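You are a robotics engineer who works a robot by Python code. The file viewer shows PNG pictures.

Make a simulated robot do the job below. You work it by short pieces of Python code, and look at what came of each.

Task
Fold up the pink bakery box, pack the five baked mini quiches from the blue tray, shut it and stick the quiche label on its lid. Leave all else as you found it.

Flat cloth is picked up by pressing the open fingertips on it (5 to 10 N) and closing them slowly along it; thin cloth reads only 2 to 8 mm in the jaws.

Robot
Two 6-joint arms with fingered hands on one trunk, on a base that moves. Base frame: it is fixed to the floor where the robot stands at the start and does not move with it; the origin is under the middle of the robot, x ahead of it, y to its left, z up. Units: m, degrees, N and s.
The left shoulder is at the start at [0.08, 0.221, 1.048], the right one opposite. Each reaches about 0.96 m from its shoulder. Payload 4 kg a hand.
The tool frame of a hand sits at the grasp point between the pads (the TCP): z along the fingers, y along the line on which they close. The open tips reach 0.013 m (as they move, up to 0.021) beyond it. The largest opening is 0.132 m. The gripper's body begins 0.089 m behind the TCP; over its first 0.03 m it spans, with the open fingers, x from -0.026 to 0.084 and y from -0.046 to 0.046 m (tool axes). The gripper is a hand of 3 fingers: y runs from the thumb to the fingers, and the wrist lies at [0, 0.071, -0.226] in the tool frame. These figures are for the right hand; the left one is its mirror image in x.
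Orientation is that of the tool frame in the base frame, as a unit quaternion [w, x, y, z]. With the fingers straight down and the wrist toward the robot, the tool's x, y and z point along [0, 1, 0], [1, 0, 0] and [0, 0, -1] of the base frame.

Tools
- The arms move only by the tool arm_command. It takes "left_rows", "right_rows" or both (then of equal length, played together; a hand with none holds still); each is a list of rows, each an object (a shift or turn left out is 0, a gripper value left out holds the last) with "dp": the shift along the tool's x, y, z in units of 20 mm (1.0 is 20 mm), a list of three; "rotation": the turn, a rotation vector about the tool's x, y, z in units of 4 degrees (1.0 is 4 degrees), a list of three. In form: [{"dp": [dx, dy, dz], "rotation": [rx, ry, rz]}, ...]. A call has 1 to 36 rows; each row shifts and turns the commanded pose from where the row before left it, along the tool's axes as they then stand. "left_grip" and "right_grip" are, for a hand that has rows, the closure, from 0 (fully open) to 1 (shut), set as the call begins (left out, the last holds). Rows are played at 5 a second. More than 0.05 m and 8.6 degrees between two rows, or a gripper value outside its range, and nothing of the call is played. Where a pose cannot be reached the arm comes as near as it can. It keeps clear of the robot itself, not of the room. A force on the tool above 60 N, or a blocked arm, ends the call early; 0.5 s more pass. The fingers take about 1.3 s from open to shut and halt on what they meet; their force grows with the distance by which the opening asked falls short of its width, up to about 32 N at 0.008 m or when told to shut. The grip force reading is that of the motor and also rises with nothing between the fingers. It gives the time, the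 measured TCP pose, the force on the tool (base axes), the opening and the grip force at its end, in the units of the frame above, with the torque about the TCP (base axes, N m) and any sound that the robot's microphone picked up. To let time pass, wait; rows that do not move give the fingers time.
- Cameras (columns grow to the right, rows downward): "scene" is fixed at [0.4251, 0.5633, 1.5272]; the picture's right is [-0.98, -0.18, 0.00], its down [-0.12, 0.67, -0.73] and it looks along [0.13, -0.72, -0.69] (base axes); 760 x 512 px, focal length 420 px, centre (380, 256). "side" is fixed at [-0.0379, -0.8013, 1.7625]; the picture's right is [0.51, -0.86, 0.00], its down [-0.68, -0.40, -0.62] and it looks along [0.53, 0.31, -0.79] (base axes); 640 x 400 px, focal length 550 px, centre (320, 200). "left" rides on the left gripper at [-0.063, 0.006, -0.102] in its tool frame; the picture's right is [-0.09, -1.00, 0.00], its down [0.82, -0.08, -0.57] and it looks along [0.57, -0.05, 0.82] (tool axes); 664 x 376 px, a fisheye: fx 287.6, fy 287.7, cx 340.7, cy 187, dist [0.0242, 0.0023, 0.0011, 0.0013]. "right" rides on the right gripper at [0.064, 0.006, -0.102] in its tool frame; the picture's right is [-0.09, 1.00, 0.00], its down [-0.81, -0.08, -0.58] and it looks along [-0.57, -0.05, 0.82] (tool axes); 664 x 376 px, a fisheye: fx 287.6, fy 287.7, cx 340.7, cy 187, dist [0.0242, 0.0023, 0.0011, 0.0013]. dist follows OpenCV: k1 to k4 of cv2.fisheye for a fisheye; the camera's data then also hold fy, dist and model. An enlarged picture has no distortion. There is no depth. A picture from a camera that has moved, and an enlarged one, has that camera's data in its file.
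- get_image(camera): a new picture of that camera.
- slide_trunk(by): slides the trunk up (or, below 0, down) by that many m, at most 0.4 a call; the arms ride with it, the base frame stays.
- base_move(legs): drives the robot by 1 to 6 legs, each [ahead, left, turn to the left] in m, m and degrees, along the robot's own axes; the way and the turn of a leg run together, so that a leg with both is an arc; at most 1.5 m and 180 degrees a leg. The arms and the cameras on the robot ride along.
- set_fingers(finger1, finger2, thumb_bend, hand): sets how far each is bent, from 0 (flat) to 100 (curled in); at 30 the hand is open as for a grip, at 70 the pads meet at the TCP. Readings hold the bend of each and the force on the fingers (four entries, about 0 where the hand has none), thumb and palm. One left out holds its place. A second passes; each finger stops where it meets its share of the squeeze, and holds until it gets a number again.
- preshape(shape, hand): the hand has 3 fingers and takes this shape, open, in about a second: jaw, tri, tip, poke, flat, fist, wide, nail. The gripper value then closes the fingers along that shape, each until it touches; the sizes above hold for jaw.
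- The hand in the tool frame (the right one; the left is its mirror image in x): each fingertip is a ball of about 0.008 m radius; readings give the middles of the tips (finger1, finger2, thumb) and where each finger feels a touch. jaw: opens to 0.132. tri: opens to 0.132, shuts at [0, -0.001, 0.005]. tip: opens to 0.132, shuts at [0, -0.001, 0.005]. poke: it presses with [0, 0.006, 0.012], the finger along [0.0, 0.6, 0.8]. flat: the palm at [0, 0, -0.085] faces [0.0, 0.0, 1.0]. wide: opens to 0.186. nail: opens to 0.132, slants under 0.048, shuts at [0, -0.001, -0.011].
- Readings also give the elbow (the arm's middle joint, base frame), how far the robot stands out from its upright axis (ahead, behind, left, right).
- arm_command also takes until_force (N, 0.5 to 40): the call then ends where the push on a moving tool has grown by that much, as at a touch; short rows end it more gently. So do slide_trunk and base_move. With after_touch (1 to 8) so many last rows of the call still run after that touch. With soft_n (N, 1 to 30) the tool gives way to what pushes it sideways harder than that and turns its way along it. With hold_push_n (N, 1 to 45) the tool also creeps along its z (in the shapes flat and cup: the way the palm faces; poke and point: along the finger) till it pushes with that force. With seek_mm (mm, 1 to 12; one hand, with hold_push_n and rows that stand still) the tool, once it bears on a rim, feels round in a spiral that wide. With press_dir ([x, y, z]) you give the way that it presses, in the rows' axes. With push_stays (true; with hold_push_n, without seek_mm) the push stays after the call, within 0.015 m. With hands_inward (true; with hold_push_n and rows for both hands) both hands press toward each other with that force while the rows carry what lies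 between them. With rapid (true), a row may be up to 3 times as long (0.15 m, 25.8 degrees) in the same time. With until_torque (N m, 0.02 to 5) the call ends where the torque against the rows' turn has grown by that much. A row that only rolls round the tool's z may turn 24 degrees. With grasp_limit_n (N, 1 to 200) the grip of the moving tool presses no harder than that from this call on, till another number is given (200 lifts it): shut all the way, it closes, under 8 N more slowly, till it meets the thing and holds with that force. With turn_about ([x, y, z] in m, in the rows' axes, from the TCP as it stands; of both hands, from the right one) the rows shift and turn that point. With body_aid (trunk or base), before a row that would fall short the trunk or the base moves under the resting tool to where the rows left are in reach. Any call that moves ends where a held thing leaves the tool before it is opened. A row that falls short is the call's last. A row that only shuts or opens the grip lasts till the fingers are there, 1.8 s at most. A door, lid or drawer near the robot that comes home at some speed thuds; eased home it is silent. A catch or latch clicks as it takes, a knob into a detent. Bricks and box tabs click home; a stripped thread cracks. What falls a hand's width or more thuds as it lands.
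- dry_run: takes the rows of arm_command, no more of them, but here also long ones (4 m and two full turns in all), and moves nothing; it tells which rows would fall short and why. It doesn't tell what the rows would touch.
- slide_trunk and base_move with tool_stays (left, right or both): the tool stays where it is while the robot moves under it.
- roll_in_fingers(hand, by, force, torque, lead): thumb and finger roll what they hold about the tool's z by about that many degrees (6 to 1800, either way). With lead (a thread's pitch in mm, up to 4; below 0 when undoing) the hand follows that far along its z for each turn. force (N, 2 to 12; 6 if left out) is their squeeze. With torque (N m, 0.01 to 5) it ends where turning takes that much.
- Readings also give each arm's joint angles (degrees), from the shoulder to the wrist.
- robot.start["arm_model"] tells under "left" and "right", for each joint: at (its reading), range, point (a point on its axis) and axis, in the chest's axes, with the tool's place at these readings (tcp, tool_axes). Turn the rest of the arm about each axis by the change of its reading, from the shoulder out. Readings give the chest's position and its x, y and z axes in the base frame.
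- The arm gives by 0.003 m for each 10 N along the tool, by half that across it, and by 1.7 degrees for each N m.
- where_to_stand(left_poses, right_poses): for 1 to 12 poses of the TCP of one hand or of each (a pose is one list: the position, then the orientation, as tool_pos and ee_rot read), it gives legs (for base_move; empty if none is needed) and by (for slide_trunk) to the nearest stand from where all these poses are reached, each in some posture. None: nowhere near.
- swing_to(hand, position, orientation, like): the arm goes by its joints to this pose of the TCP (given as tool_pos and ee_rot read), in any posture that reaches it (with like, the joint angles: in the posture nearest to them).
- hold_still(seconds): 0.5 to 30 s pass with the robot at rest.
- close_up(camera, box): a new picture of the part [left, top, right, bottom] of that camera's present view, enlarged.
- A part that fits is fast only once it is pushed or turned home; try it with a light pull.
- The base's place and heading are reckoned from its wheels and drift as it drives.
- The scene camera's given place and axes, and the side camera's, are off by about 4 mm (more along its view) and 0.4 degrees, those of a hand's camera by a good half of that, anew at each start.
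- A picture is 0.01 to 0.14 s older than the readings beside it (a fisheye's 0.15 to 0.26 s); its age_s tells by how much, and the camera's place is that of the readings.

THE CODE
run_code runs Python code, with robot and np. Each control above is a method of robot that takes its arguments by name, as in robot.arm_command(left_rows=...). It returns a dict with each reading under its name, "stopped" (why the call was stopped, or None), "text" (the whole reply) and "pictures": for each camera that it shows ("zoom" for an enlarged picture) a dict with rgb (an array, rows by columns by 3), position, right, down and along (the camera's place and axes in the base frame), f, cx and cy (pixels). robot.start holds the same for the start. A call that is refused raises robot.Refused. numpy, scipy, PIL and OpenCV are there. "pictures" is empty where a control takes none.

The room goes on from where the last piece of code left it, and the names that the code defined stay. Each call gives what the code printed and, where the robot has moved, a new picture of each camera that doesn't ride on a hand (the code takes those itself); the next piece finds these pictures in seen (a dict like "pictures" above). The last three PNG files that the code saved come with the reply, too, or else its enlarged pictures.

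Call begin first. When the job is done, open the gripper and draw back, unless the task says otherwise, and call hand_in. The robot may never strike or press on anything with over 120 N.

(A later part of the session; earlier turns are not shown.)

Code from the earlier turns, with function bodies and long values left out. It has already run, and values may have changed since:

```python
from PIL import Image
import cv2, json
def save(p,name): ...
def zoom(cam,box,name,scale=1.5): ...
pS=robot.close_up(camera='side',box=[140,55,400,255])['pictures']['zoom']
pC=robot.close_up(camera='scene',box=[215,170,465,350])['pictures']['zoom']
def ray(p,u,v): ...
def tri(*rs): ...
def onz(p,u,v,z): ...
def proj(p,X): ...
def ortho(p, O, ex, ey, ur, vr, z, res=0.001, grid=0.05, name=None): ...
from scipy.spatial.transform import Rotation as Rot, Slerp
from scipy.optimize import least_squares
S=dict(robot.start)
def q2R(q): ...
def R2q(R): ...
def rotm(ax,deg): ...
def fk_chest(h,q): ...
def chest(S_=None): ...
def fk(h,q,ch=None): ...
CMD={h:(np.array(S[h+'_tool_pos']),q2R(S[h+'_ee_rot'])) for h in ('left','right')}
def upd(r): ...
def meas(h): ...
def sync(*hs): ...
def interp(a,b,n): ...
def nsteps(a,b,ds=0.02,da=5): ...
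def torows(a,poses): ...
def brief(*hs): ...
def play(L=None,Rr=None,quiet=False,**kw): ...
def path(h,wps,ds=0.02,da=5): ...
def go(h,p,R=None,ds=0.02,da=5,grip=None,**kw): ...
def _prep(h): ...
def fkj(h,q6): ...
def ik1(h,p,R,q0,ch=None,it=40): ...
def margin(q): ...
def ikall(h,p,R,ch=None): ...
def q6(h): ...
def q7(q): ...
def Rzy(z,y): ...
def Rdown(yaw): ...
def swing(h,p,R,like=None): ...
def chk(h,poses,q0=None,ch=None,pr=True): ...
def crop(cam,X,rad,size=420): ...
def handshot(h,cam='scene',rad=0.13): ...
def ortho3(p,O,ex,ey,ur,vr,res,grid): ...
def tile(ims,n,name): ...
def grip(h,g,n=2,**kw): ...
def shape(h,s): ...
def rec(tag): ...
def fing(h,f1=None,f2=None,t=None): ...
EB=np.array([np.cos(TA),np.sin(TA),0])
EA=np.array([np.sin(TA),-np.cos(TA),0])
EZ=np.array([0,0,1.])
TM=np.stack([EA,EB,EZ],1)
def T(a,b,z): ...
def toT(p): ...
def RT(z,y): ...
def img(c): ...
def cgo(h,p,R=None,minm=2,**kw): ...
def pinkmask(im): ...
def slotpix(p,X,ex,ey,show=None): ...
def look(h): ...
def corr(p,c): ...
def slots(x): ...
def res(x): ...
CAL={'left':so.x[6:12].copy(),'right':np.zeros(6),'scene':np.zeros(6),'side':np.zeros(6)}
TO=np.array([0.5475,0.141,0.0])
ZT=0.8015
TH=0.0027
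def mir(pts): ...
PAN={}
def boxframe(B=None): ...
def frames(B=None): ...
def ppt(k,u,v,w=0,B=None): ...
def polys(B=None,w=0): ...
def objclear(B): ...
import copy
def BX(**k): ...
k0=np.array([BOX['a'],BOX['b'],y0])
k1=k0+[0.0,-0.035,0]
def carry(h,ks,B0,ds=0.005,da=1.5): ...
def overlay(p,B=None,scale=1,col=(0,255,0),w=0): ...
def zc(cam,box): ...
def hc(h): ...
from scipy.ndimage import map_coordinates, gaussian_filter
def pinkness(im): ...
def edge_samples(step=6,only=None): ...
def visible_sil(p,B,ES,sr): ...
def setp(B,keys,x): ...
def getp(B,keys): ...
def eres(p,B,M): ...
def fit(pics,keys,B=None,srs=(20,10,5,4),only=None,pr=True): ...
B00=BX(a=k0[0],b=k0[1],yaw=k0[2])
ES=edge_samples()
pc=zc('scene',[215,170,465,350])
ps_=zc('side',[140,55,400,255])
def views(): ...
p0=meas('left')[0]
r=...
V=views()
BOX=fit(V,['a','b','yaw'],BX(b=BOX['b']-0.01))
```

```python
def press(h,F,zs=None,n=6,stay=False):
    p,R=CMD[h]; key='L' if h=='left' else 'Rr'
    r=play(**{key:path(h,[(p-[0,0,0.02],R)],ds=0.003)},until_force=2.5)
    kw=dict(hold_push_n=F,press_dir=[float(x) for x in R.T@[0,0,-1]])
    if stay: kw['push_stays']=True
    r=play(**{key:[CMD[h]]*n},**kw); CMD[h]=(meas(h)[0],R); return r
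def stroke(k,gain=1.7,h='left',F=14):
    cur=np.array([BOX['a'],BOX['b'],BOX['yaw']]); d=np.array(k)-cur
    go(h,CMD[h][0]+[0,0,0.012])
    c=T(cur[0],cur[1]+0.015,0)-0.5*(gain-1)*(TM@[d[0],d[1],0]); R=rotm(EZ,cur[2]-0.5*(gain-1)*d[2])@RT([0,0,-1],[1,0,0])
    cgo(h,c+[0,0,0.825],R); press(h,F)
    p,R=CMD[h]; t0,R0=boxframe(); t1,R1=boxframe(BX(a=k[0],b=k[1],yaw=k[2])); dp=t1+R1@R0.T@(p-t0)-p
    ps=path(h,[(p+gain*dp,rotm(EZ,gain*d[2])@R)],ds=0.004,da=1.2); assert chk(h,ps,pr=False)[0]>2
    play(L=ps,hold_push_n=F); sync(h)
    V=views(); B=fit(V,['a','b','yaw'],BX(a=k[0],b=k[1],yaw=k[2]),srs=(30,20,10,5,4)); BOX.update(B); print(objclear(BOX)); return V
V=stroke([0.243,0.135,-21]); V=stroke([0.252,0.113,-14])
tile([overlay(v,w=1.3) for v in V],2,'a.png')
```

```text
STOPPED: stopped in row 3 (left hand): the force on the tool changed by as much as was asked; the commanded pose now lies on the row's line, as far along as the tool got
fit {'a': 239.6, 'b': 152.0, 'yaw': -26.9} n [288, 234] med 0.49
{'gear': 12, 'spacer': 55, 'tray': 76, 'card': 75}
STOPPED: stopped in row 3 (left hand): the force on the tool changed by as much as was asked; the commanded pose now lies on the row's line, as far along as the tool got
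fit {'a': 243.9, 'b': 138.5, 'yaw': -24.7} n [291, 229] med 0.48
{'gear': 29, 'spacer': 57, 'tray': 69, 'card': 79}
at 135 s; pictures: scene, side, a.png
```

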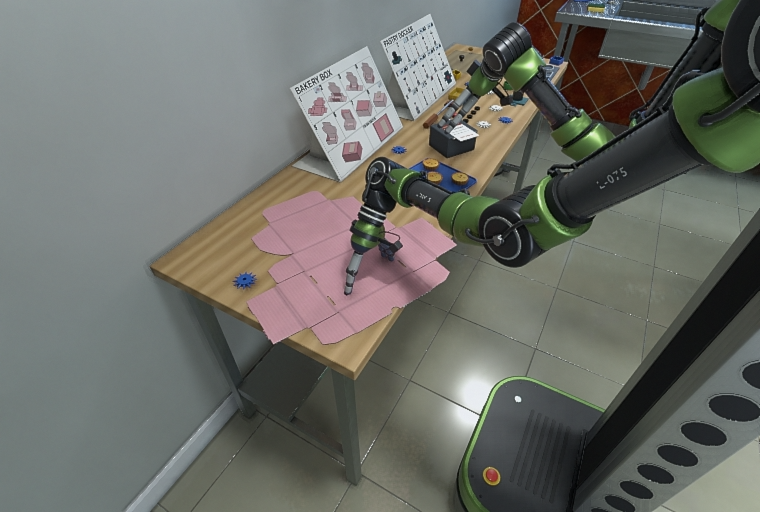

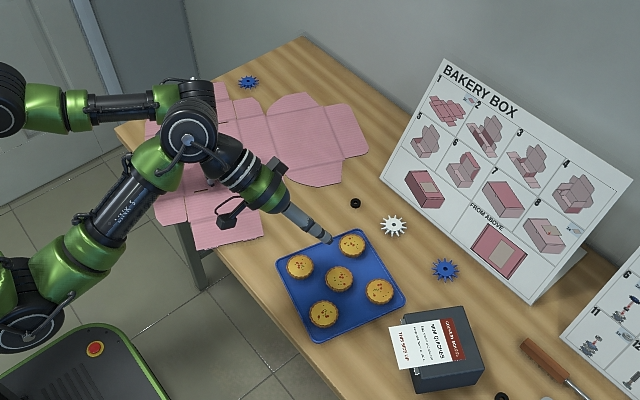

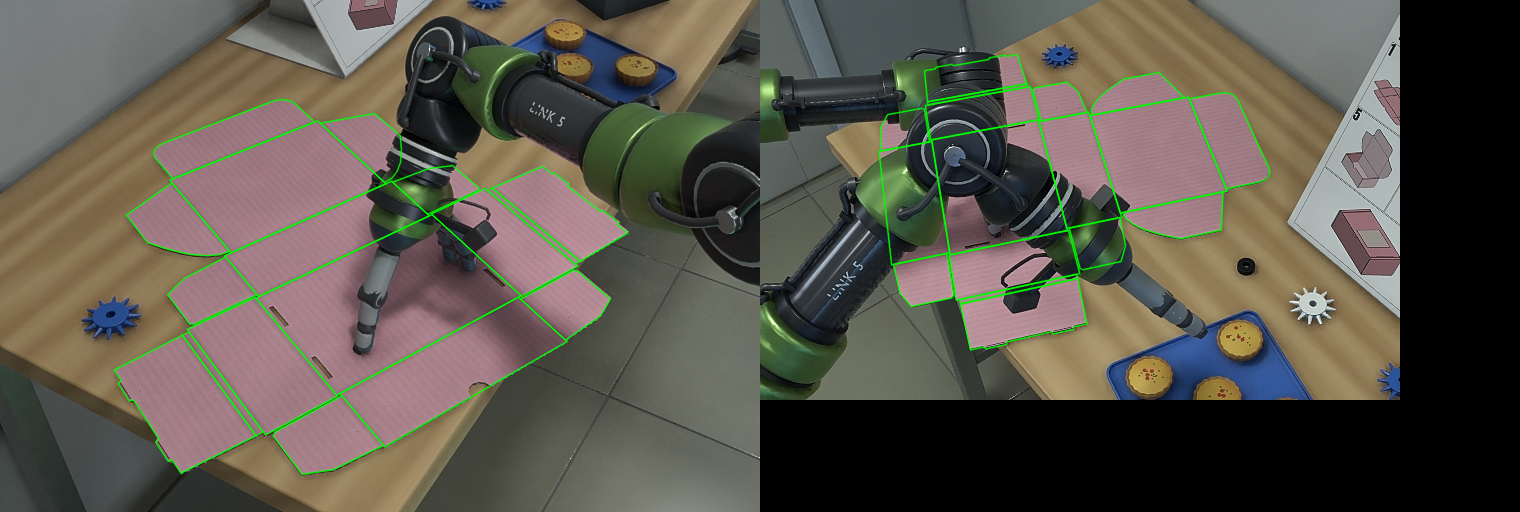

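```python
FG={0:[(0.061,-0.043),(0.072,-0.011),(0.074,0.005)],0.5:[(0.059,-0.042),(0.055,-0.008),(0.041,0.005)],0.9:[(0.045,-0.036),(0.031,-0.004),(0.015,0.005)],1:[(0.038,-0.034),(0.022,-0.004),(0.005,0.004)]}
TG={0:[(-0.060,-0.045),(-0.070,-0.014),(-0.075,0.004)],0.5:[(-0.060,-0.045),(-0.048,-0.014),(-0.042,0.004)],0.9:[(-0.046,-0.038),(-0.026,-0.012),(-0.015,0.004)],1:[(-0.038,-0.037),(-0.015,-0.014),(-0.004,0.002)]}
SP={'flat':([(0.031,-0.034),(0.029,0.0),(0.027,0.0163)],[(-0.005,-0.044),(0.012,-0.016),(0.024,0.0006)]),
    'nail0.7':([(0.064,-0.046),(0.050,-0.014),(0.028,-0.011)],[(-0.066,-0.051),(-0.041,-0.028),(-0.029,-0.012)]),
    'wide':([(0.066,-0.048),(0.087,-0.020),(0.098,-0.0085)],[(-0.066,-0.05),(-0.086,-0.024),(-0.0974,-0.0085)])}
def _ip(D,g):
    ks=sorted(D); A=np.array([D[k] for k in ks]); return np.array([[np.interp(g,ks,A[:,i,j]) for j in range(2)] for i in range(3)])
def handsph(h,g):
    sx=1 if h=='right' else -1; out=[]
    f,t=SP[g] if isinstance(g,str) else (_ip(FG,g),_ip(TG,g))
    def chain(x,pts,nm):
        rad=[0.0105,0.010,0.009,0.008]
        for i in range(3):
            for s in np.linspace(0,1,7 if i==0 else 5)[1:]:
                y,z=np.array(pts[i])*(1-s)+np.array(pts[i+1])*s; out.append((nm+str(i) if not(i==2 and s==1) else nm+'tip',x*sx,y,z,rad[i]*(1-s)+rad[i+1]*s))
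    chain(0.012,[(0.03,-0.085)]+list(f),'f1_'); chain(-0.012,[(0.03,-0.085)]+list(f),'f2_'); chain(0,[(-0.03,-0.085)]+list(t),'th_')
    for y in(-0.018,0,0.018):
        for z in(-0.108,-0.125): out.append(('palm',0,y,z,0.029))
    out.append(('ring',0,-0.025,-0.14,0.02)); out.append(('bump',-0.03*sx,0,-0.11,0.016))
    for s in np.linspace(0,1,4): out.append(('wrist',0,0.008+0.063*s,-0.152-0.074*s,0.036+0.012*s))
    out.append(('cam',0.067*sx,0.006,-0.107,0.021)); out.append(('cam',0.04*sx,0.004,-0.11,0.012))
    return [o[0] for o in out],np.array([o[1:4] for o in out]),np.array([o[4] for o in out])
def world_sph(h,pose,g,P=None):
    n,c,r=handsph(h,g); c=pose[0]+c@pose[1].T
    if P is not None:
        e=[P[2]*(1-s)+P[4]*s for s in np.linspace(0,1,8)]+[P[2]*(1-s)+P[1]*s for s in np.linspace(0.2,1,5)]
        c=np.vstack([c,e]); r=np.r_[r,[0.065,0.055]+[0.045]*6+[0.055]*5]; n=n+['fore']*8+['upper']*5
    return n,c,r
def polydist(Q,poly):
    A=np.array(poly,float)/1000; Bq=np.roll(A,-1,0); d=Bq-A
    t=np.clip(np.einsum('nij,ij->ni',Q[:,None]-A,d)/(d*d).sum(1),0,1); dist=np.linalg.norm(Q[:,None]-A-t[...,None]*d,axis=2).min(1)
    c=((A[:,1]>Q[:,None,1])!=(Bq[:,1]>Q[:,None,1]))&(Q[:,None,0]<A[:,0]+(Q[:,None,1]-A[:,1])*d[:,0]/np.where(d[:,1]==0,1e-12,d[:,1]))
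    return np.where(c.sum(1)%2==1,0,dist)
def boxd(c,lo,hi): return np.linalg.norm(np.maximum(0,np.maximum(np.array(lo)-c,c-np.array(hi))),axis=1)
def clear(h,pose,g,B=None,P=None,other=None):
    n,c,r=world_sph(h,pose,g,P); out={}; F=frames(B)
    def put(k,d): i=int(np.argmin(d)); out[k]=(float(d[i]),n[i])
    for k in PAN:
        l=(c-F[k][0])@F[k][1]; put(k,np.hypot(polydist(l[:,:2],PAN[k][3]),l[:,2])-r-TH/2)
    ct=(c-TO)@TM
    put('table',boxd(ct,(0,0,0.70),(2.5,0.6,ZT))-r); put('wall',0.61-ct[:,1]-r)
    put('gear',boxd(ct,(0.055,0.328,0.7),(0.115,0.388,0.815))-r); put('spacer',boxd(ct,(0.558,0.289,0.7),(0.582,0.313,0.815))-r)
    put('tray',boxd(ct,(0.575,0.0,0.7),(0.83,0.26,0.835))-r); put('disp',boxd(ct,(0.80,0.0,0.7),(0.98,0.24,0.89))-r)
    lc=np.c_[ct[:,0],(ct[:,1]-0.39)*0.94-(ct[:,2]-ZT)*0.34,(ct[:,1]-0.39)*0.34+(ct[:,2]-ZT)*0.94]; put('card',boxd(lc,(0.55,0,0),(1.5,0.2,0.34))-r)
    if other is not None:
        n2,c2,r2=other; D=np.linalg.norm(c[:,None]-c2,axis=2)-r[:,None]-r2; i,j=np.unravel_index(np.argmin(D),D.shape); out['other']=(float(D[i,j]),n[i]+'/'+n2[j])
    return out
GS={'left':0,'right':0}
def oth(h): return 'left' if h=='right' else 'right'
def cursph(h): return world_sph(h,CMD[h],GS[h],ik1(h,*CMD[h],q6(h))[2])
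def report(h,poses,g=None,Bs=None,thr=0.012,other='cur',q0=None,ch=None,pr=True):
    g=GS[h] if g is None else g; w,o=chk(h,poses,q0=q0,ch=ch,pr=pr); best={}
    if isinstance(other,str): other=cursph(oth(h))
    for i,(ps,oo) in enumerate(zip(poses,o)):
        B=Bs[i] if isinstance(Bs,list) else Bs
        for k,(d,n) in clear(h,ps,g[i] if isinstance(g,list) else g,B,oo[2],other[i] if isinstance(other,list) else other).items():
            if k not in best or d<best[k][0]: best[k]=(d,n,i)
    dq=max([np.abs(a[0]-b[0]).max() for a,b in zip(o[:-1],o[1:])]+[0])
    if pr: print('   n=%d maxdq=%.0f near:'%(len(poses),dq),{k:'%.0f %s @%d'%(d*1000,n,i) for k,(d,n,i) in best.items() if d<(thr if k!='other' else 0.04)})
    return w,best,o
def BP(u,v,z,B=None):
    t,R=boxframe(B); return t+R@np.array([u,v,z])/1000
def BR(z,y,B=None): return boxframe(B)[1]@Rzy(z,y)
go('left',CMD['left'][0]+[0,0,0.05])
for pitch in(0,15):
  for yw in(-25,0,25):
    R=boxframe()[1]@rotm([0,0,1],yw)@rotm([1,0,0],-pitch)@Rzy([0,1,0],[0,0,1]); p=BP(145,-125,0)
    t0,R0=boxframe(); t1,R1=boxframe(BX(a=0.292,b=0.088,yaw=0))
    print(pitch,yw,[(np.round(o[0]),round(o[1])) for o in ikall('right',p,R)[:1]],[(np.round(o[0]),round(o[1])) for o in ikall('right',t1+R1@R0.T@(p-t0),R1@R0.T@R)[:1]])
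```

```text
0 -25 [(array([-62.,  28.,  19., -47., -76., 135.]), 17)] [(array([-53., -12.,  73., -57., -63., 106.]), 52)]
0 0 [(array([-64.,   3.,  57., -54., -71., 113.]), 43)] [(array([-38., -23.,  81., -64., -31.,  87.]), 43)]
0 25 [(array([-59., -11.,  72., -61., -48.,  96.]), 48)] [(array([ -1., -24.,  82.,  62., -21., -77.]), 42)]
15 -25 [(array([-58.,  13.,  55., -33., -82., 117.]), 33)] [(array([-47., -15.,  87., -37., -64.,  86.]), 51)]
15 0 [(array([-60.,  -2.,  74., -37., -72.,  96.]), 43)] [(array([-33., -25.,  93., -28., -41.,  49.]), 41)]
15 25 [(array([-54., -14.,  85., -35., -54.,  70.]), 52)] [(array([ -5., -26.,  94.,  20., -36., -33.]), 40)]
at 136 s; pictures: scene, side
```

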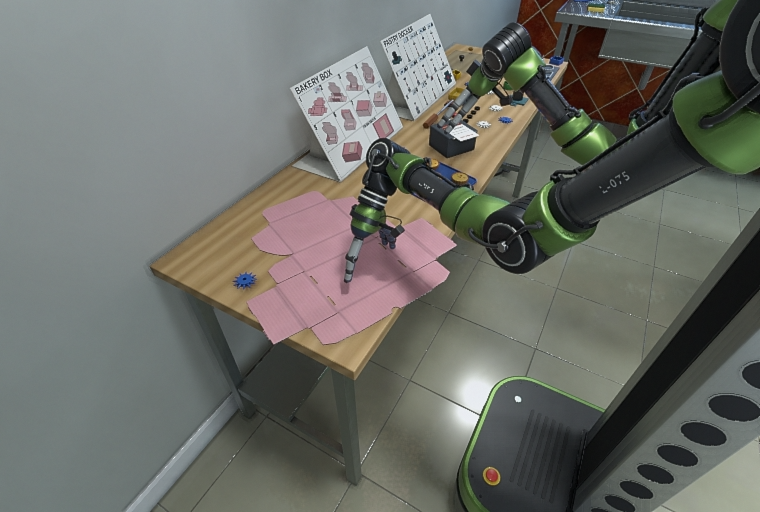

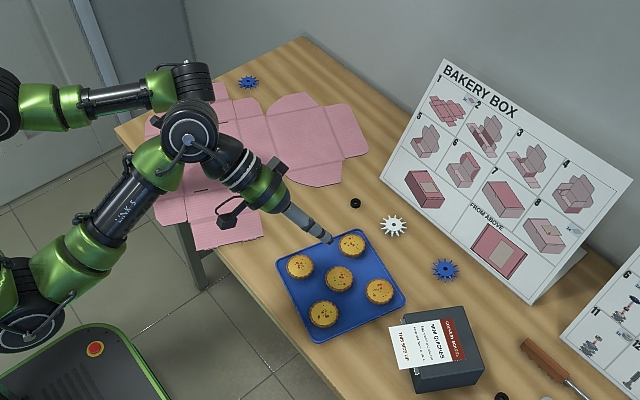

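```python
def jpath(h,wps,q0=None,ds=0.025,da=6):
    q=ik1(h,*CMD[h],q6(h))[0] if q0 is None else q0; out=[]; c,C=chest()
    for w in wps:
        if len(w)==6: q1=np.array(w,float); last=None
        else:
            o=[x for x in ikall(h,w[0],w[1]) if x[1]>3]; o.sort(key=lambda x:np.abs(x[0]-q).sum()); q1=o[0][0]; last=(np.array(w[0],float),w[1])
        ts=np.linspace(0,1,200); ps=[]
        for t in ts: e,R,_,_=fkj(h,q*(1-t)+q1*t); ps.append((c+C@e,C@R))
        L=np.r_[0,np.cumsum([max(np.linalg.norm(a[0]-b[0])/ds,np.degrees(Rot.from_matrix(a[1].T@b[1]).magnitude())/da,np.abs(q1-q).max()/199/8) for a,b in zip(ps[:-1],ps[1:])])]
        n=max(1,int(np.ceil(L[-1])))
        for s in np.linspace(0,L[-1],n+1)[1:]:
            t=np.interp(s,L,ts); e,R,_,_=fkj(h,q*(1-t)+q1*t); out.append((c+C@e,C@R))
        if last: out[-1]=last
        q=q1
    return out
def run(h,ps,g=None,B=None,allow=(),minc=0.003,minm=2,pr=True,**kw):
    w,best,o=report(h,ps,g if not(g is None) else None,B,pr=pr)
    bad={k:v for k,v in best.items() if v[0]<minc and k not in allow}
    if w<minm or bad: raise RuntimeError('not played: margin %.0f, %s'%(w,bad))
    if g is not None and not isinstance(g,str) and g!=GS[h]: kw[h+'_grip']=float(g); GS[h]=g
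    return play(**{('L' if h=='left' else 'Rr'):ps},**kw)
LPARK=(T(0.02,0.02,1.0),RT([0.1,0.5,-0.87],[1,0,0]))
run('left',path('left',[LPARK]))
Rp=boxframe()[1]@rotm([0,0,1],10)@rotm([1,0,0],-4)@Rzy([0,1,0],[0,0,1]); pp=BP(143,-126,0)
ps=jpath('right',[(pp-0.07*Rp[:,2]+[0,0,0.10],Rp),(pp-0.06*Rp[:,2],Rp)])
report('right',ps,0.7);
```

```text
left worst margin 13.7 end q [  5.  -9. 128. -32. -87. -93.] min elbow z 1.070 min wrist z 1.100 min|q5| 87
   n=14 maxdq=7 near: {}
right worst margin 23.6 end q [-74.  -6.  71. -49. -72. 107.] min elbow z 1.070 min wrist z 0.893 min|q5| 72
   n=30 maxdq=8 near: {}
at 140 s; pictures: scene, side
```

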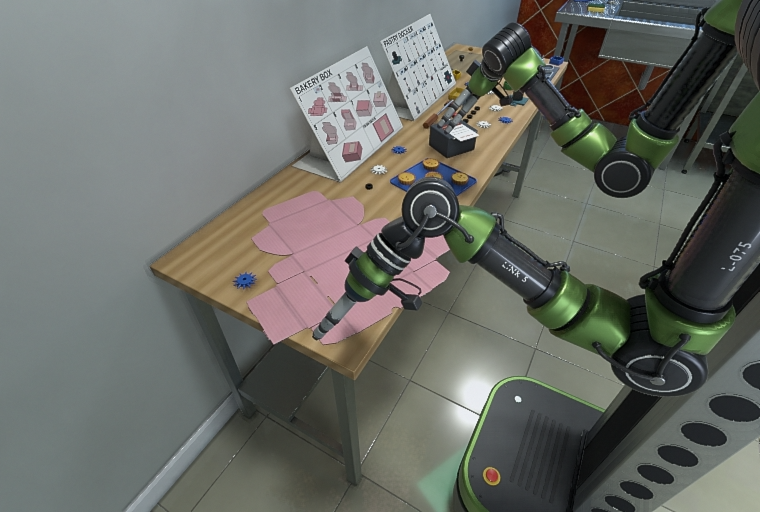

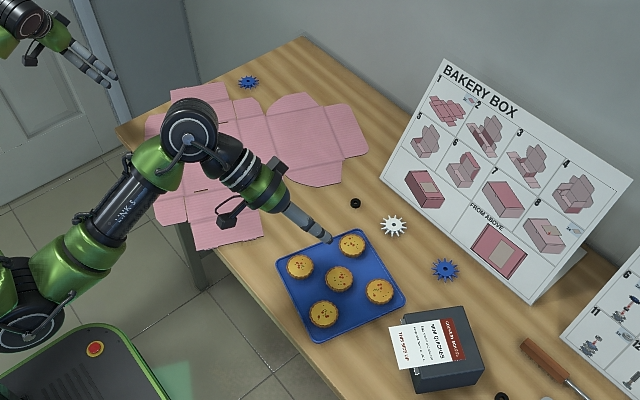

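```python
run('right',ps,0.7); brief('right')
run('right',path('right',[(pp,Rp)],ds=0.01)); brief('right')
upd(robot.hold_still(seconds=0.5))
V=views(); pr=hc('right')
tile([overlay(v,w=1.3) for v in V]+[overlay(pr,w=1.3)],2,'a.png')
```

```text
right worst margin 23.6 end q [-74.  -6.  71. -49. -72. 107.] min elbow z 1.070 min wrist z 0.893 min|q5| 72
   n=30 maxdq=8 near: {}
right p [ 0.3578 -0.1159  0.8076] err mm [-0.   1.   0.6] aerr 0.3 F [0.0, 0.1, 0.0] w 0.039 ff [0.0, 0.0, 0.1, 0.1, 0.0, 0.1] q [-74.1, -5.7, 0.0, 71.2, -49.2, -72.4, 107.1]
right worst margin 35.2 end q [-62.  -4.  68. -51. -63. 101.] min elbow z 1.071 min wrist z 0.889 min|q5| 63
   n=6 maxdq=2 near: {}
right p [ 0.4084 -0.1509  0.8019] err mm [ 1.  -0.5 -1. ] aerr 0.4 F [-1.7, -0.2, 0.2] w 0.039 ff [0.0, 0.1, 0.0, 0.0, 0.1, 0.0] q [-62.5, -4.1, 0.0, 68.6, -51.6, -63.6, 100.7]
at 148 s; pictures: scene, side, a.png
```

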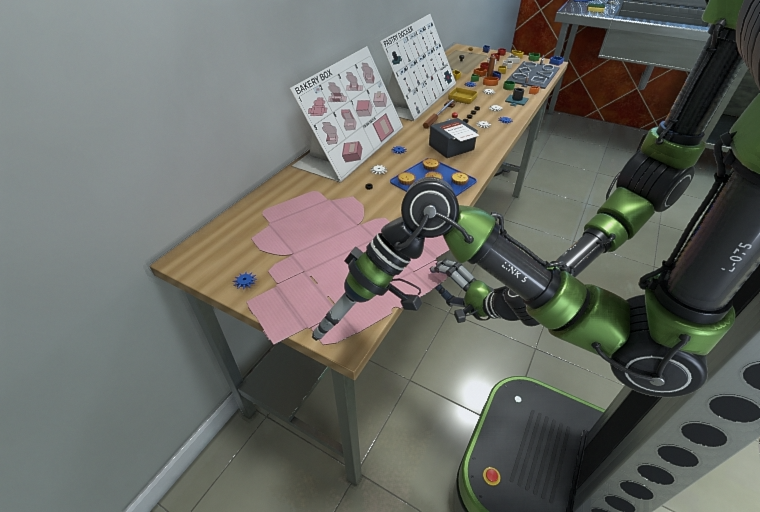

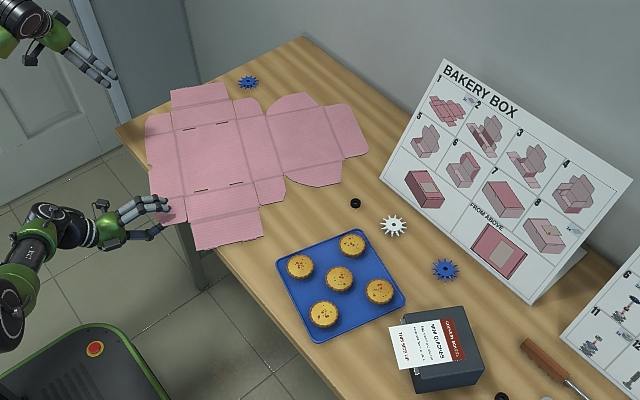

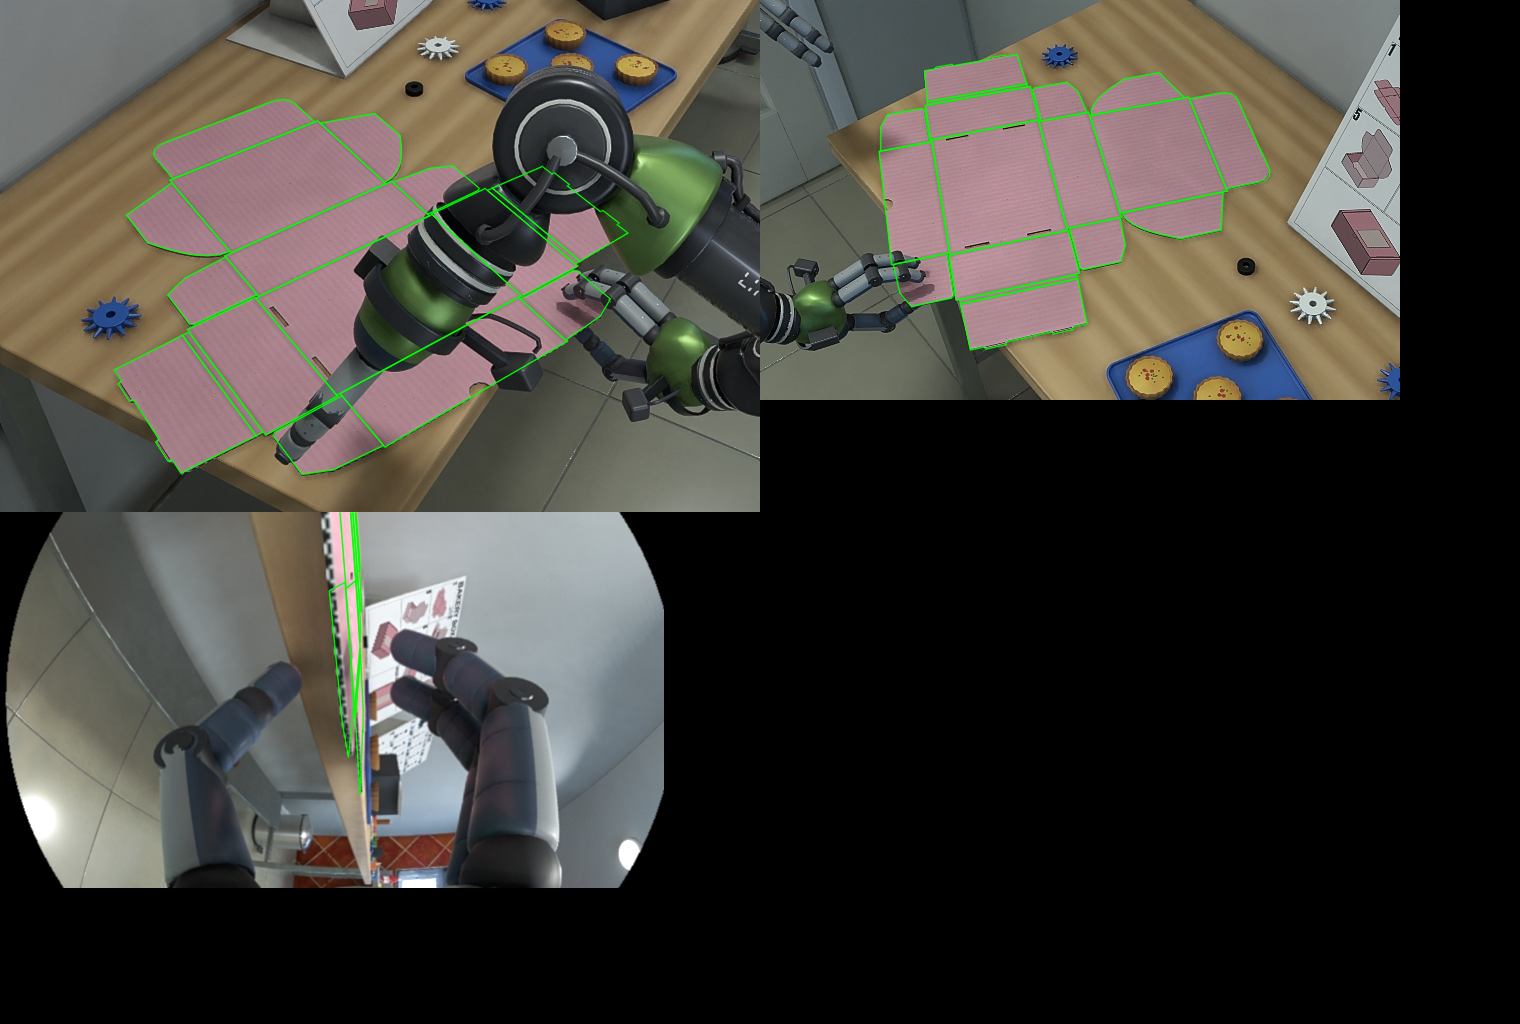

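```python
grip('right',1.0,n=5,grasp_limit_n=28); GS['right']=1; brief('right'); print(S['right_grip_force'],S['right_fingertips'],S.get('right_touch'))
ps=carry('right',[[0.256,0.110,-14]],BOX,ds=0.004,da=1.0); report('right',ps,1,BX(a=0.256,b=0.11,yaw=-14))
play(Rr=ps); brief('right')
V=views(); BOX=fit(V,['a','b','yaw'],BX(a=0.256,b=0.11,yaw=-14),srs=(30,20,10,5,4)); print(objclear(BOX))
tile([overlay(v,w=1.3) for v in V],2,'a.png')
```

```text
right p [ 0.4064 -0.1503  0.8026] err mm [-1.   0.1 -0.2] aerr 0.4 F [1.2, -0.7, 0.0] w 0.0007 ff [13.8, 13.9, 0.1, 0.0, 27.4, 0.0] q [-62.5, -4.1, 0.0, 68.7, -51.7, -63.7, 100.7]
28.0 [[0.0115, 0.007, 0.0046], [-0.0118, 0.0068, 0.0051], [-0.0002, -0.0064, 0.0027]] [[0.012, 0.0022, 0.0042], [-0.0121, 0.0018, 0.0052], [-0.0002, -0.0006, 0.0033]]
right worst margin 45.0 end q [-56. -16.  79. -54. -51.  91.] min elbow z 1.071 min wrist z 0.889 min|q5| 51
   n=12 maxdq=1 near: {'F': '-5 th_tip @0', 'eFR': '-5 th_tip @1'}
right p [ 0.3829 -0.1878  0.8039] err mm [ 0.2 -0.6  1. ] aerr 0.3 F [0.4, 0.0, 0.7] w 0.0007 ff [13.2, 14.0, 0.0, 0.0, 27.2, 0.0] q [-56.7, -16.0, 0.0, 79.4, -54.0, -51.0, 91.6]
fit {'a': 261.9, 'b': 112.0, 'yaw': -16.1} n [263, 310] med 0.49
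{'gear': 52, 'spacer': 71, 'tray': 49, 'card': 89}
at 154 s; pictures: scene, side, a.png
```

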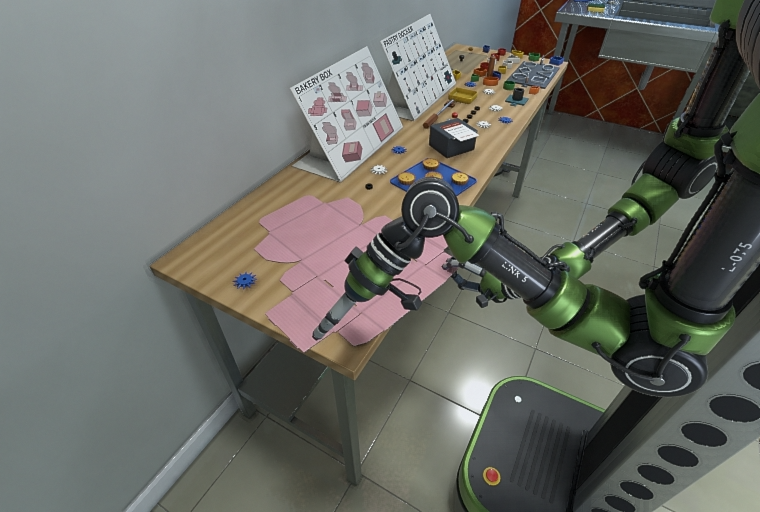

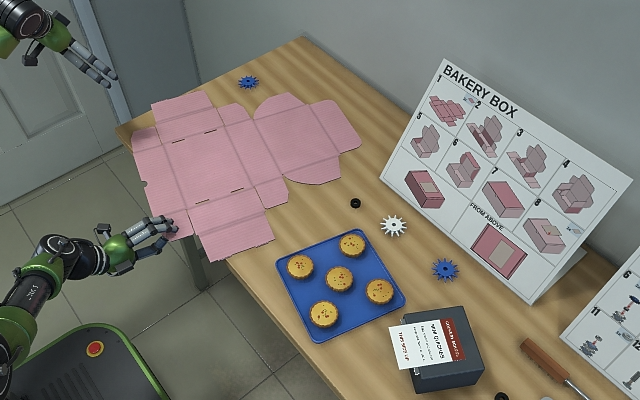

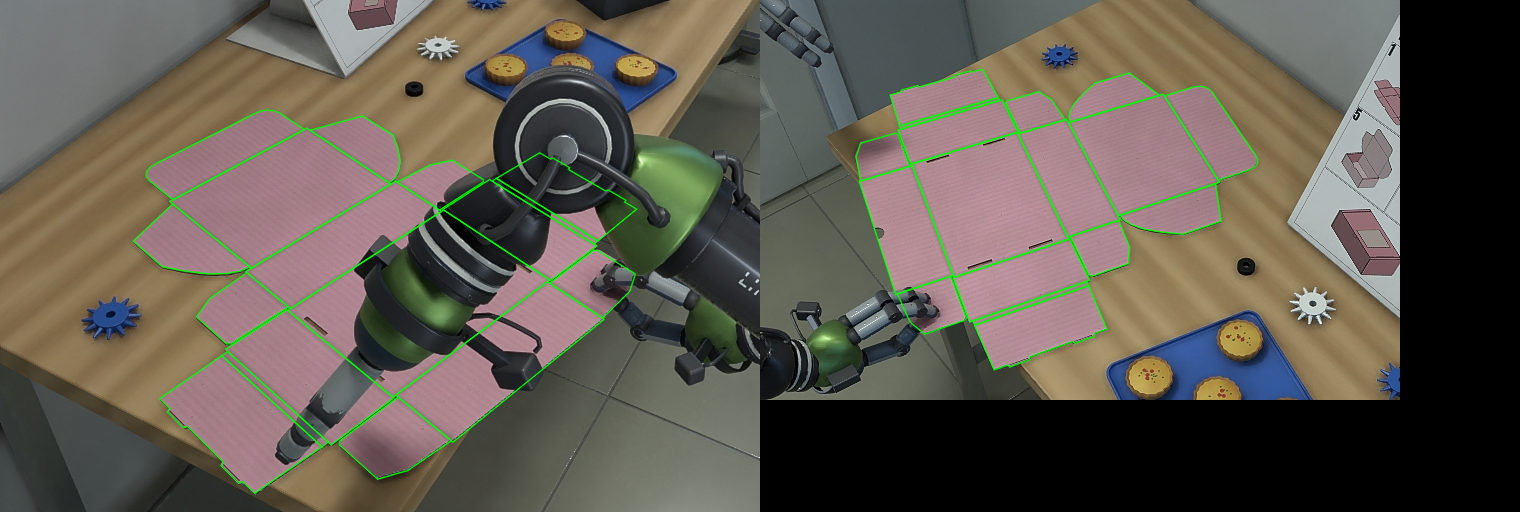

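```python
def carry_to(h,k):
    global BOX
    ps=carry(h,[k],BOX,ds=0.004,da=1.0); assert chk(h,ps,pr=False)[0]>3
    play(**{('L' if h=='left' else 'Rr'):ps})
    V=views(); BOX=fit(V,['a','b','yaw'],BX(a=k[0],b=k[1],yaw=k[2]),srs=(30,20,10,5,4)); print(objclear(BOX)); return V
carry_to('right',[0.285,0.084,-2])
V=carry_to('right',[0.293,0.080,0.4]); brief('right')
tile([overlay(v,w=1.3) for v in V],2,'a.png')
```

```text
fit {'a': 288.4, 'b': 88.2, 'yaw': -3.6} n [251, 310] med 0.49
{'gear': 29, 'spacer': 95, 'tray': 29, 'card': 96}
fit {'a': 294.8, 'b': 82.8, 'yaw': -0.6} n [254, 310] med 0.49
{'gear': 22, 'spacer': 100, 'tray': 23, 'card': 101}
right p [ 0.3626 -0.2552  0.8027] err mm [ 0.7  1.3 -0.1] aerr 0.3 F [-0.6, -0.2, 0.6] w 0.0007 ff [13.0, 13.8, 0.0, 0.1, 27.0, 0.0] q [-19.1, -26.8, 0.0, 86.2, -15.1, -13.6, 18.1]
at 159 s; pictures: scene, side, a.png
```

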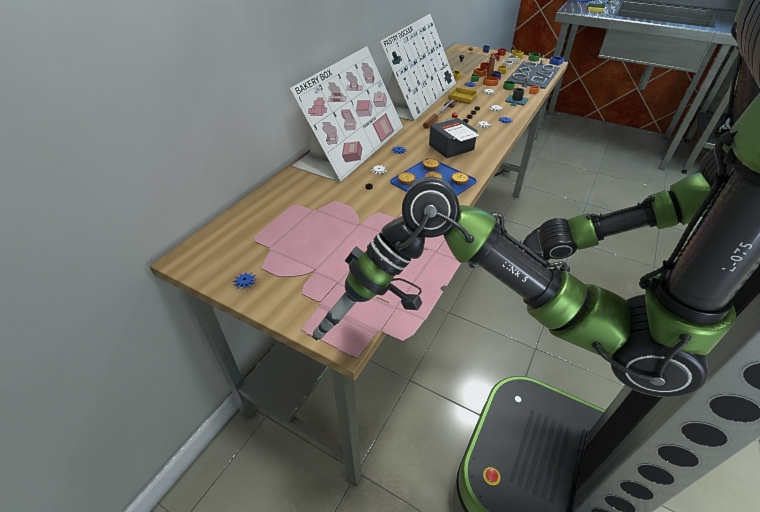

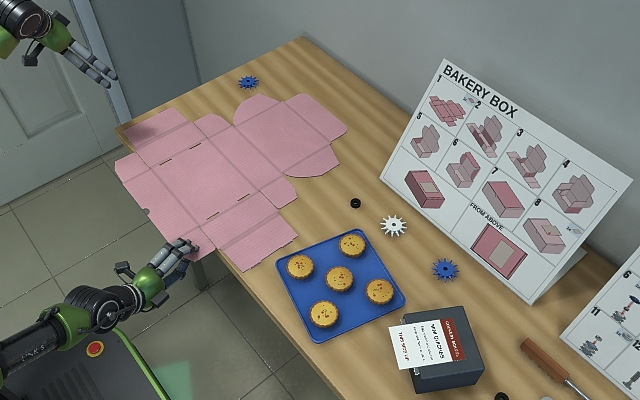

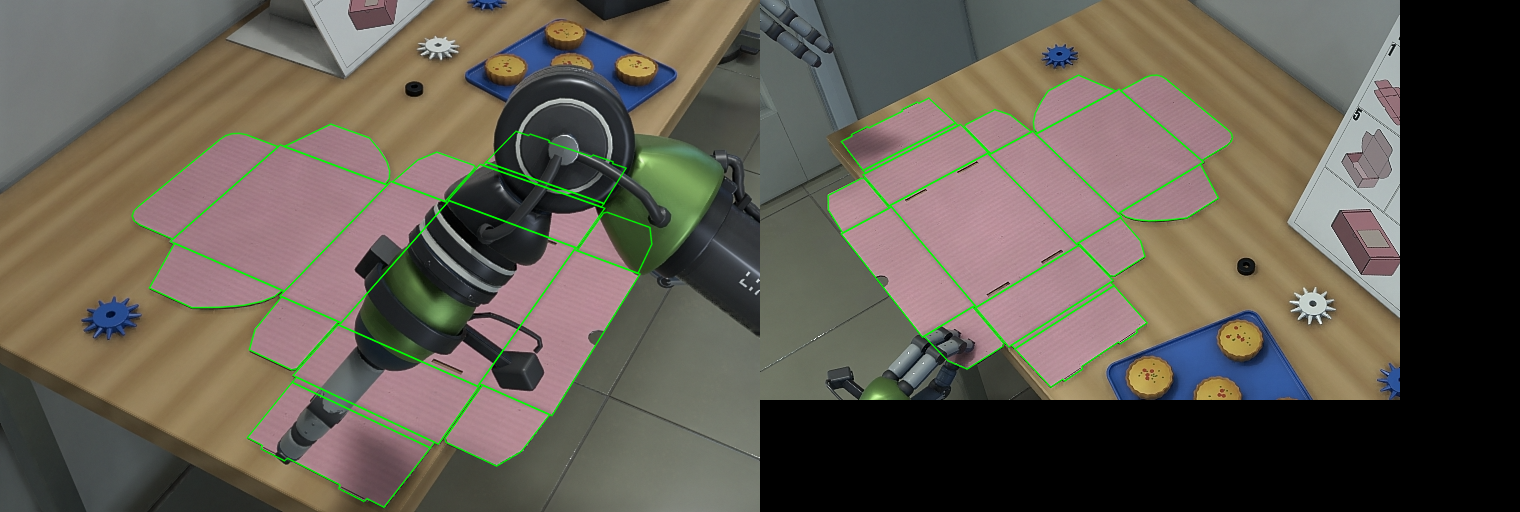

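```python
grip('right',0.7,n=4); GS['right']=0.7
run('right',path('right',[(CMD['right'][0]-0.07*CMD['right'][1][:,2],None)]))
shape('right','jaw'); shape('right','flat'); GS['right']='flat'
Rh=BR([0,0,-1],[1,0,0])
run('left',path('left',[(BP(0,35,80),Rh),(BP(0,35,24),Rh)])); press('left',10,stay=True); brief()
TIP={'flat':np.array([0,0.027,0.0163])}
def foldposes(k,uv,angs,Rf,tip,B=None,r=8.0,side=-1):
    ps=[];Bs=[]
    for a in angs:
        Bk=copy.deepcopy(B or BOX); Bk['ang'][k]=a; R=Rf(a); w=uv(a) if callable(uv) else uv
        ps.append((ppt(k,w[0],w[1],side*(r+TH*500),Bk)-R@tip,R)); Bs.append(Bk)
    return ps,Bs
RfF=lambda a: boxframe()[1]@rotm([1,0,0],-np.interp(a,[20,130],[0,35]))@Rzy([0,1,0],[0,0,1])
psF,BsF=foldposes('F',(30,-133),np.arange(-6,141,4),RfF,TIP['flat'])
pre=jpath('right',[(psF[0][0]-0.05*EB-[0,0,0.01],psF[0][1])]); pre+=interp(pre[-1],psF[0],4)
report('right',pre); report('right',psF,Bs=BsF,q0=chk('right',pre,pr=False)[1][-1][0]);
```

```text
right worst margin 30.4 end q [-22. -36.  91. -30. -11.  35.] min elbow z 1.100 min wrist z 0.890 min|q5| 11
   n=4 maxdq=9 near: {}
left worst margin 6.6 end q [-28.  36.  41. -35. -97. -60.] min elbow z 1.069 min wrist z 1.052 min|q5| 89
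   n=19 maxdq=8 near: {'base': '10 f1_tip @18'}
STOPPED: stopped in row 4 (left hand): the force on the tool changed by as much as was asked; the commanded pose now lies on the row's line, as far along as the tool got
left p [ 0.5585 -0.1737  0.8142] err mm [0. 0. 0.] aerr 0.6 F [-1.8, 0.1, 10.1] w 0.131 ff [1.8, 3.6, 0.1, 0.1, 4.1, 0.0] q [-28.0, 36.4, 0.0, 38.1, -34.7, -95.1, -59.4]
right p [ 0.2925 -0.2503  0.8068] err mm [ 0.1 -0.1 -0.9] aerr 0.3 F [0.4, 0.3, 0.4] w 0.0002 ff [0.0, 0.0, 0.0, 0.0, 0.0, 0.0] q [-23.5, -35.7, 0.0, 90.8, -36.2, -11.4, 42.1]
right worst margin 29.9 end q [-65.  -7.  60. -66. -50. 110.] min elbow z 1.071 min wrist z 0.821 min|q5| 16
   n=14 maxdq=8 near: {'F': '3 f1_1 @13'}
right worst margin 37.4 end q [-39.  -7.  95. -10. -77.  41.] min elbow z 1.071 min wrist z 0.831 min|q5| 50
   n=37 maxdq=3 near: {'F': '-5 f1_1 @0', 'other': '31 f1_1/cam @36'}
at 172 s; pictures: scene, side
```

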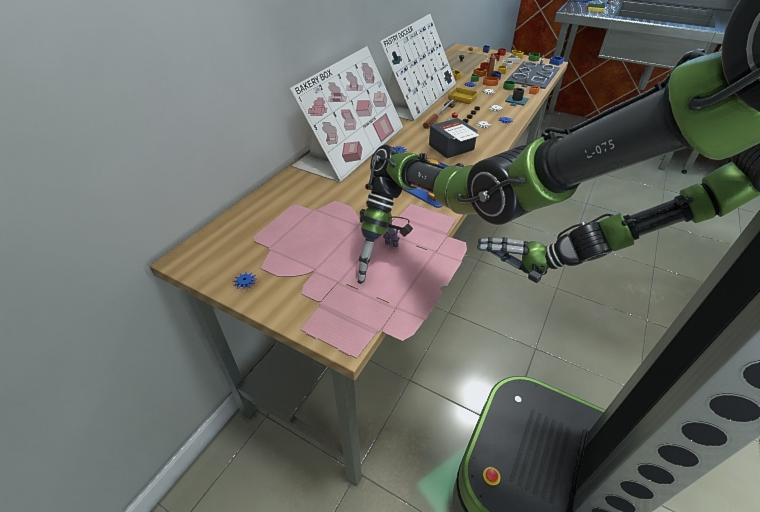

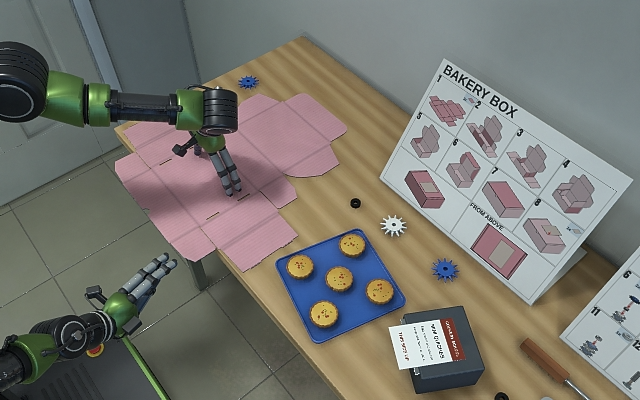

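```python
run('right',pre,allow=('F',),pr=False)
def meanF(h,s=0.6):
    upd(robot.hold_still(seconds=s)); return np.round(TM.T@S[h+'_wrist_force'],1),S[h+'_finger forces']
for a,b in((0,5),(5,10),(10,17)):
    play(Rr=psF[a:b]); print(BsF[b-1]['ang']['F'],meanF('right'),S['left_wrist_force'],S['left_tool_pos'])
V1=views(); B1=fit(V1,['a','b','yaw','F'],BX(F=58))
play(Rr=psF[2:17][::-1]); print(meanF('right'))
V=views()
tile([overlay(v,B1) for v in V1]+[v['rgb'] for v in V],2,'a.png')
```

```text
10 (array([ 0.8,  0.3, -1.5]), [0.0, 0.0, 0.0, 0.0, 0.1, 0.0]) [-0.2, 0.8, 9.8] [0.5587, -0.1739, 0.8146]
30 (array([ 0.4, -2.4, -2.7]), [0.0, 0.1, 0.1, 0.0, 0.0, 0.1]) [1.1, 0.5, 10.5] [0.5593, -0.1759, 0.8172]
58 (array([-0.1, -4.7, -3.2]), [0.1, 0.1, 0.0, 0.1, 0.0, 0.0]) [3.6, -0.2, 10.4] [0.5604, -0.1746, 0.8222]
fit {'a': 295.1, 'b': 84.6, 'yaw': -0.5, 'F': 38.7} n [214, 205] med 0.48
(array([ 0.1, -0.5, -0.2]), [0.0, 0.0, 0.1, 0.0, 0.0, 0.0])
at 187 s; pictures: scene, side, a.png
```

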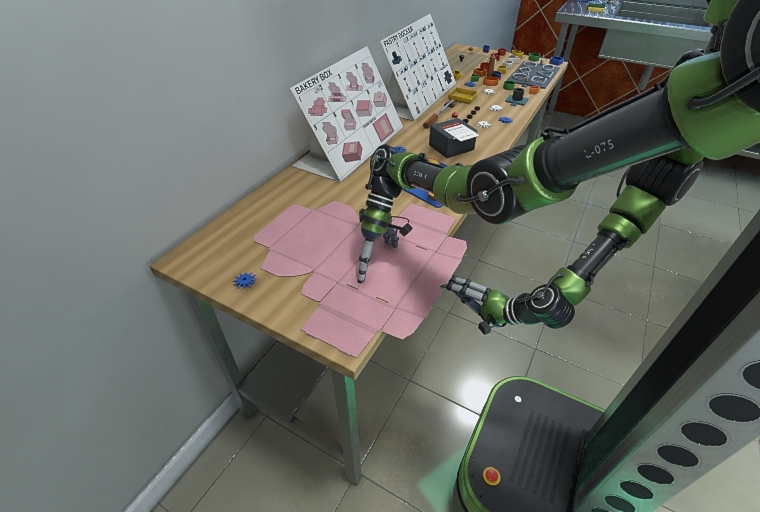

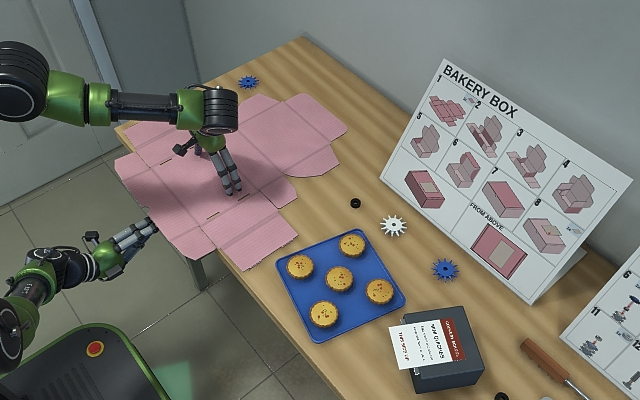

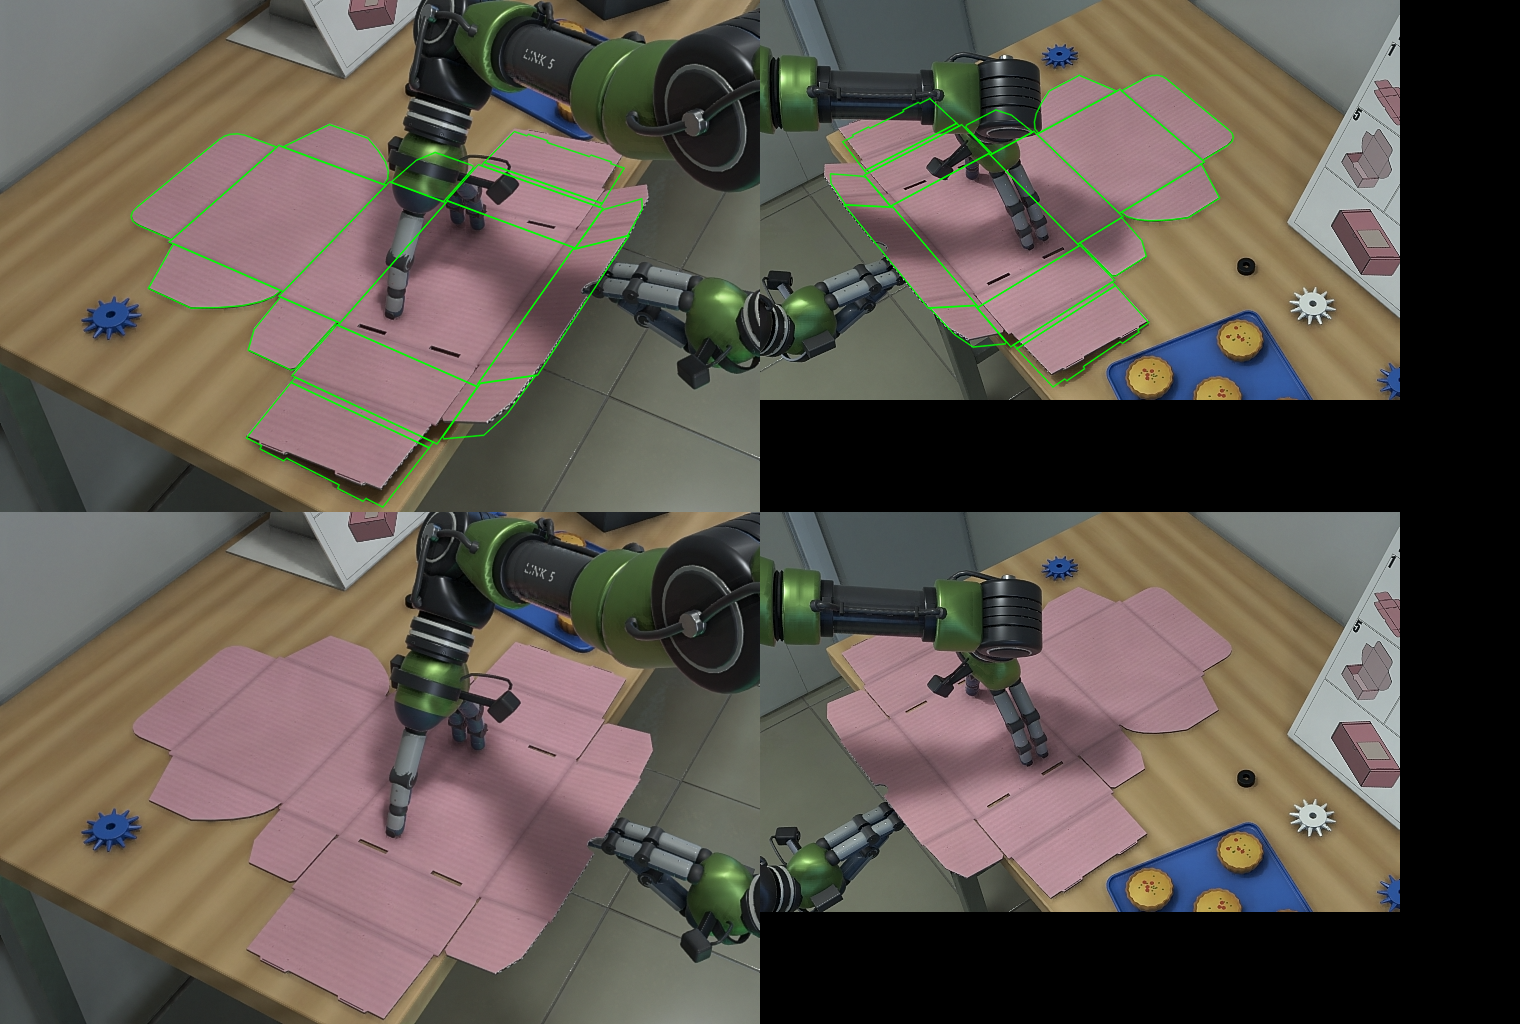

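```python
play(Rr=psF[0:2][::-1]+[(psF[0][0]-[0,0,0.008],psF[0][1])])
V=views(); BOX=fit(V,['a','b','yaw','F'],BX(F=5))
go('left',meas('left')[0]*0+CMD['left'][0]+[0,0,0.015])
Rh=BR([0,0,-1],[1,0,0])
run('left',path('left',[(BP(-5,-25,26),Rh)])); press('left',20,stay=True,n=8); brief()
RfF=lambda a: boxframe()[1]@rotm([1,0,0],-np.interp(a,[30,110],[0,20]))@Rzy([0,1,0],[0,0,1])
psF,BsF=foldposes('F',(45,-133),np.arange(-10,123,4),RfF,TIP['flat'])
report('right',psF,Bs=BsF); print(clear('left',CMD['left'],0,BsF[-1])['F'],clear('left',CMD['left'],0,BsF[-3])['F'])
```

```text
fit {'a': 294.7, 'b': 83.3, 'yaw': -0.6, 'F': 5.6} n [298, 268] med 0.49
left worst margin 9.5 end q [ -31.   23.   63.  -35. -105.  -63.] min elbow z 1.117 min wrist z 1.054 min|q5| 101
   n=3 maxdq=6 near: {'base': '12 f1_tip @2'}
STOPPED: stopped in row 6 (left hand): the force on the tool changed by as much as was asked; the commanded pose now lies on the row's line, as far along as the tool got
left p [ 0.5074 -0.1525  0.8146] err mm [0. 0. 0.] aerr 0.6 F [-2.7, 3.2, 21.1] w 0.1322 ff [3.5, 9.1, 0.0, 0.0, 9.2, 0.0] q [-30.4, 24.1, 0.0, 58.7, -34.4, -103.1, -62.2]
right p [ 0.3778 -0.1423  0.7524] err mm [-0.9 -0.  -0.2] aerr 0.3 F [-0.3, -0.3, -0.7] w 0.0002 ff [0.1, 0.0, 0.0, 0.0, 0.0, 0.0] q [-65.3, -6.5, 0.0, 57.0, -67.2, -49.2, 112.1]
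right worst margin 43.8 end q [-43. -12.  93. -23. -60.  52.] min elbow z 1.072 min wrist z 0.827 min|q5| 47
   n=34 maxdq=3 near: {'F': '-6 f1_1 @0', 'other': '0 f2_tip/f1_0 @33'}
(-0.01002067746303334, 'f1_0') (-0.0010148052488320887, 'f1_0')
at 194 s; pictures: scene, side, 191_zoom.png, 192_zoom.png
```

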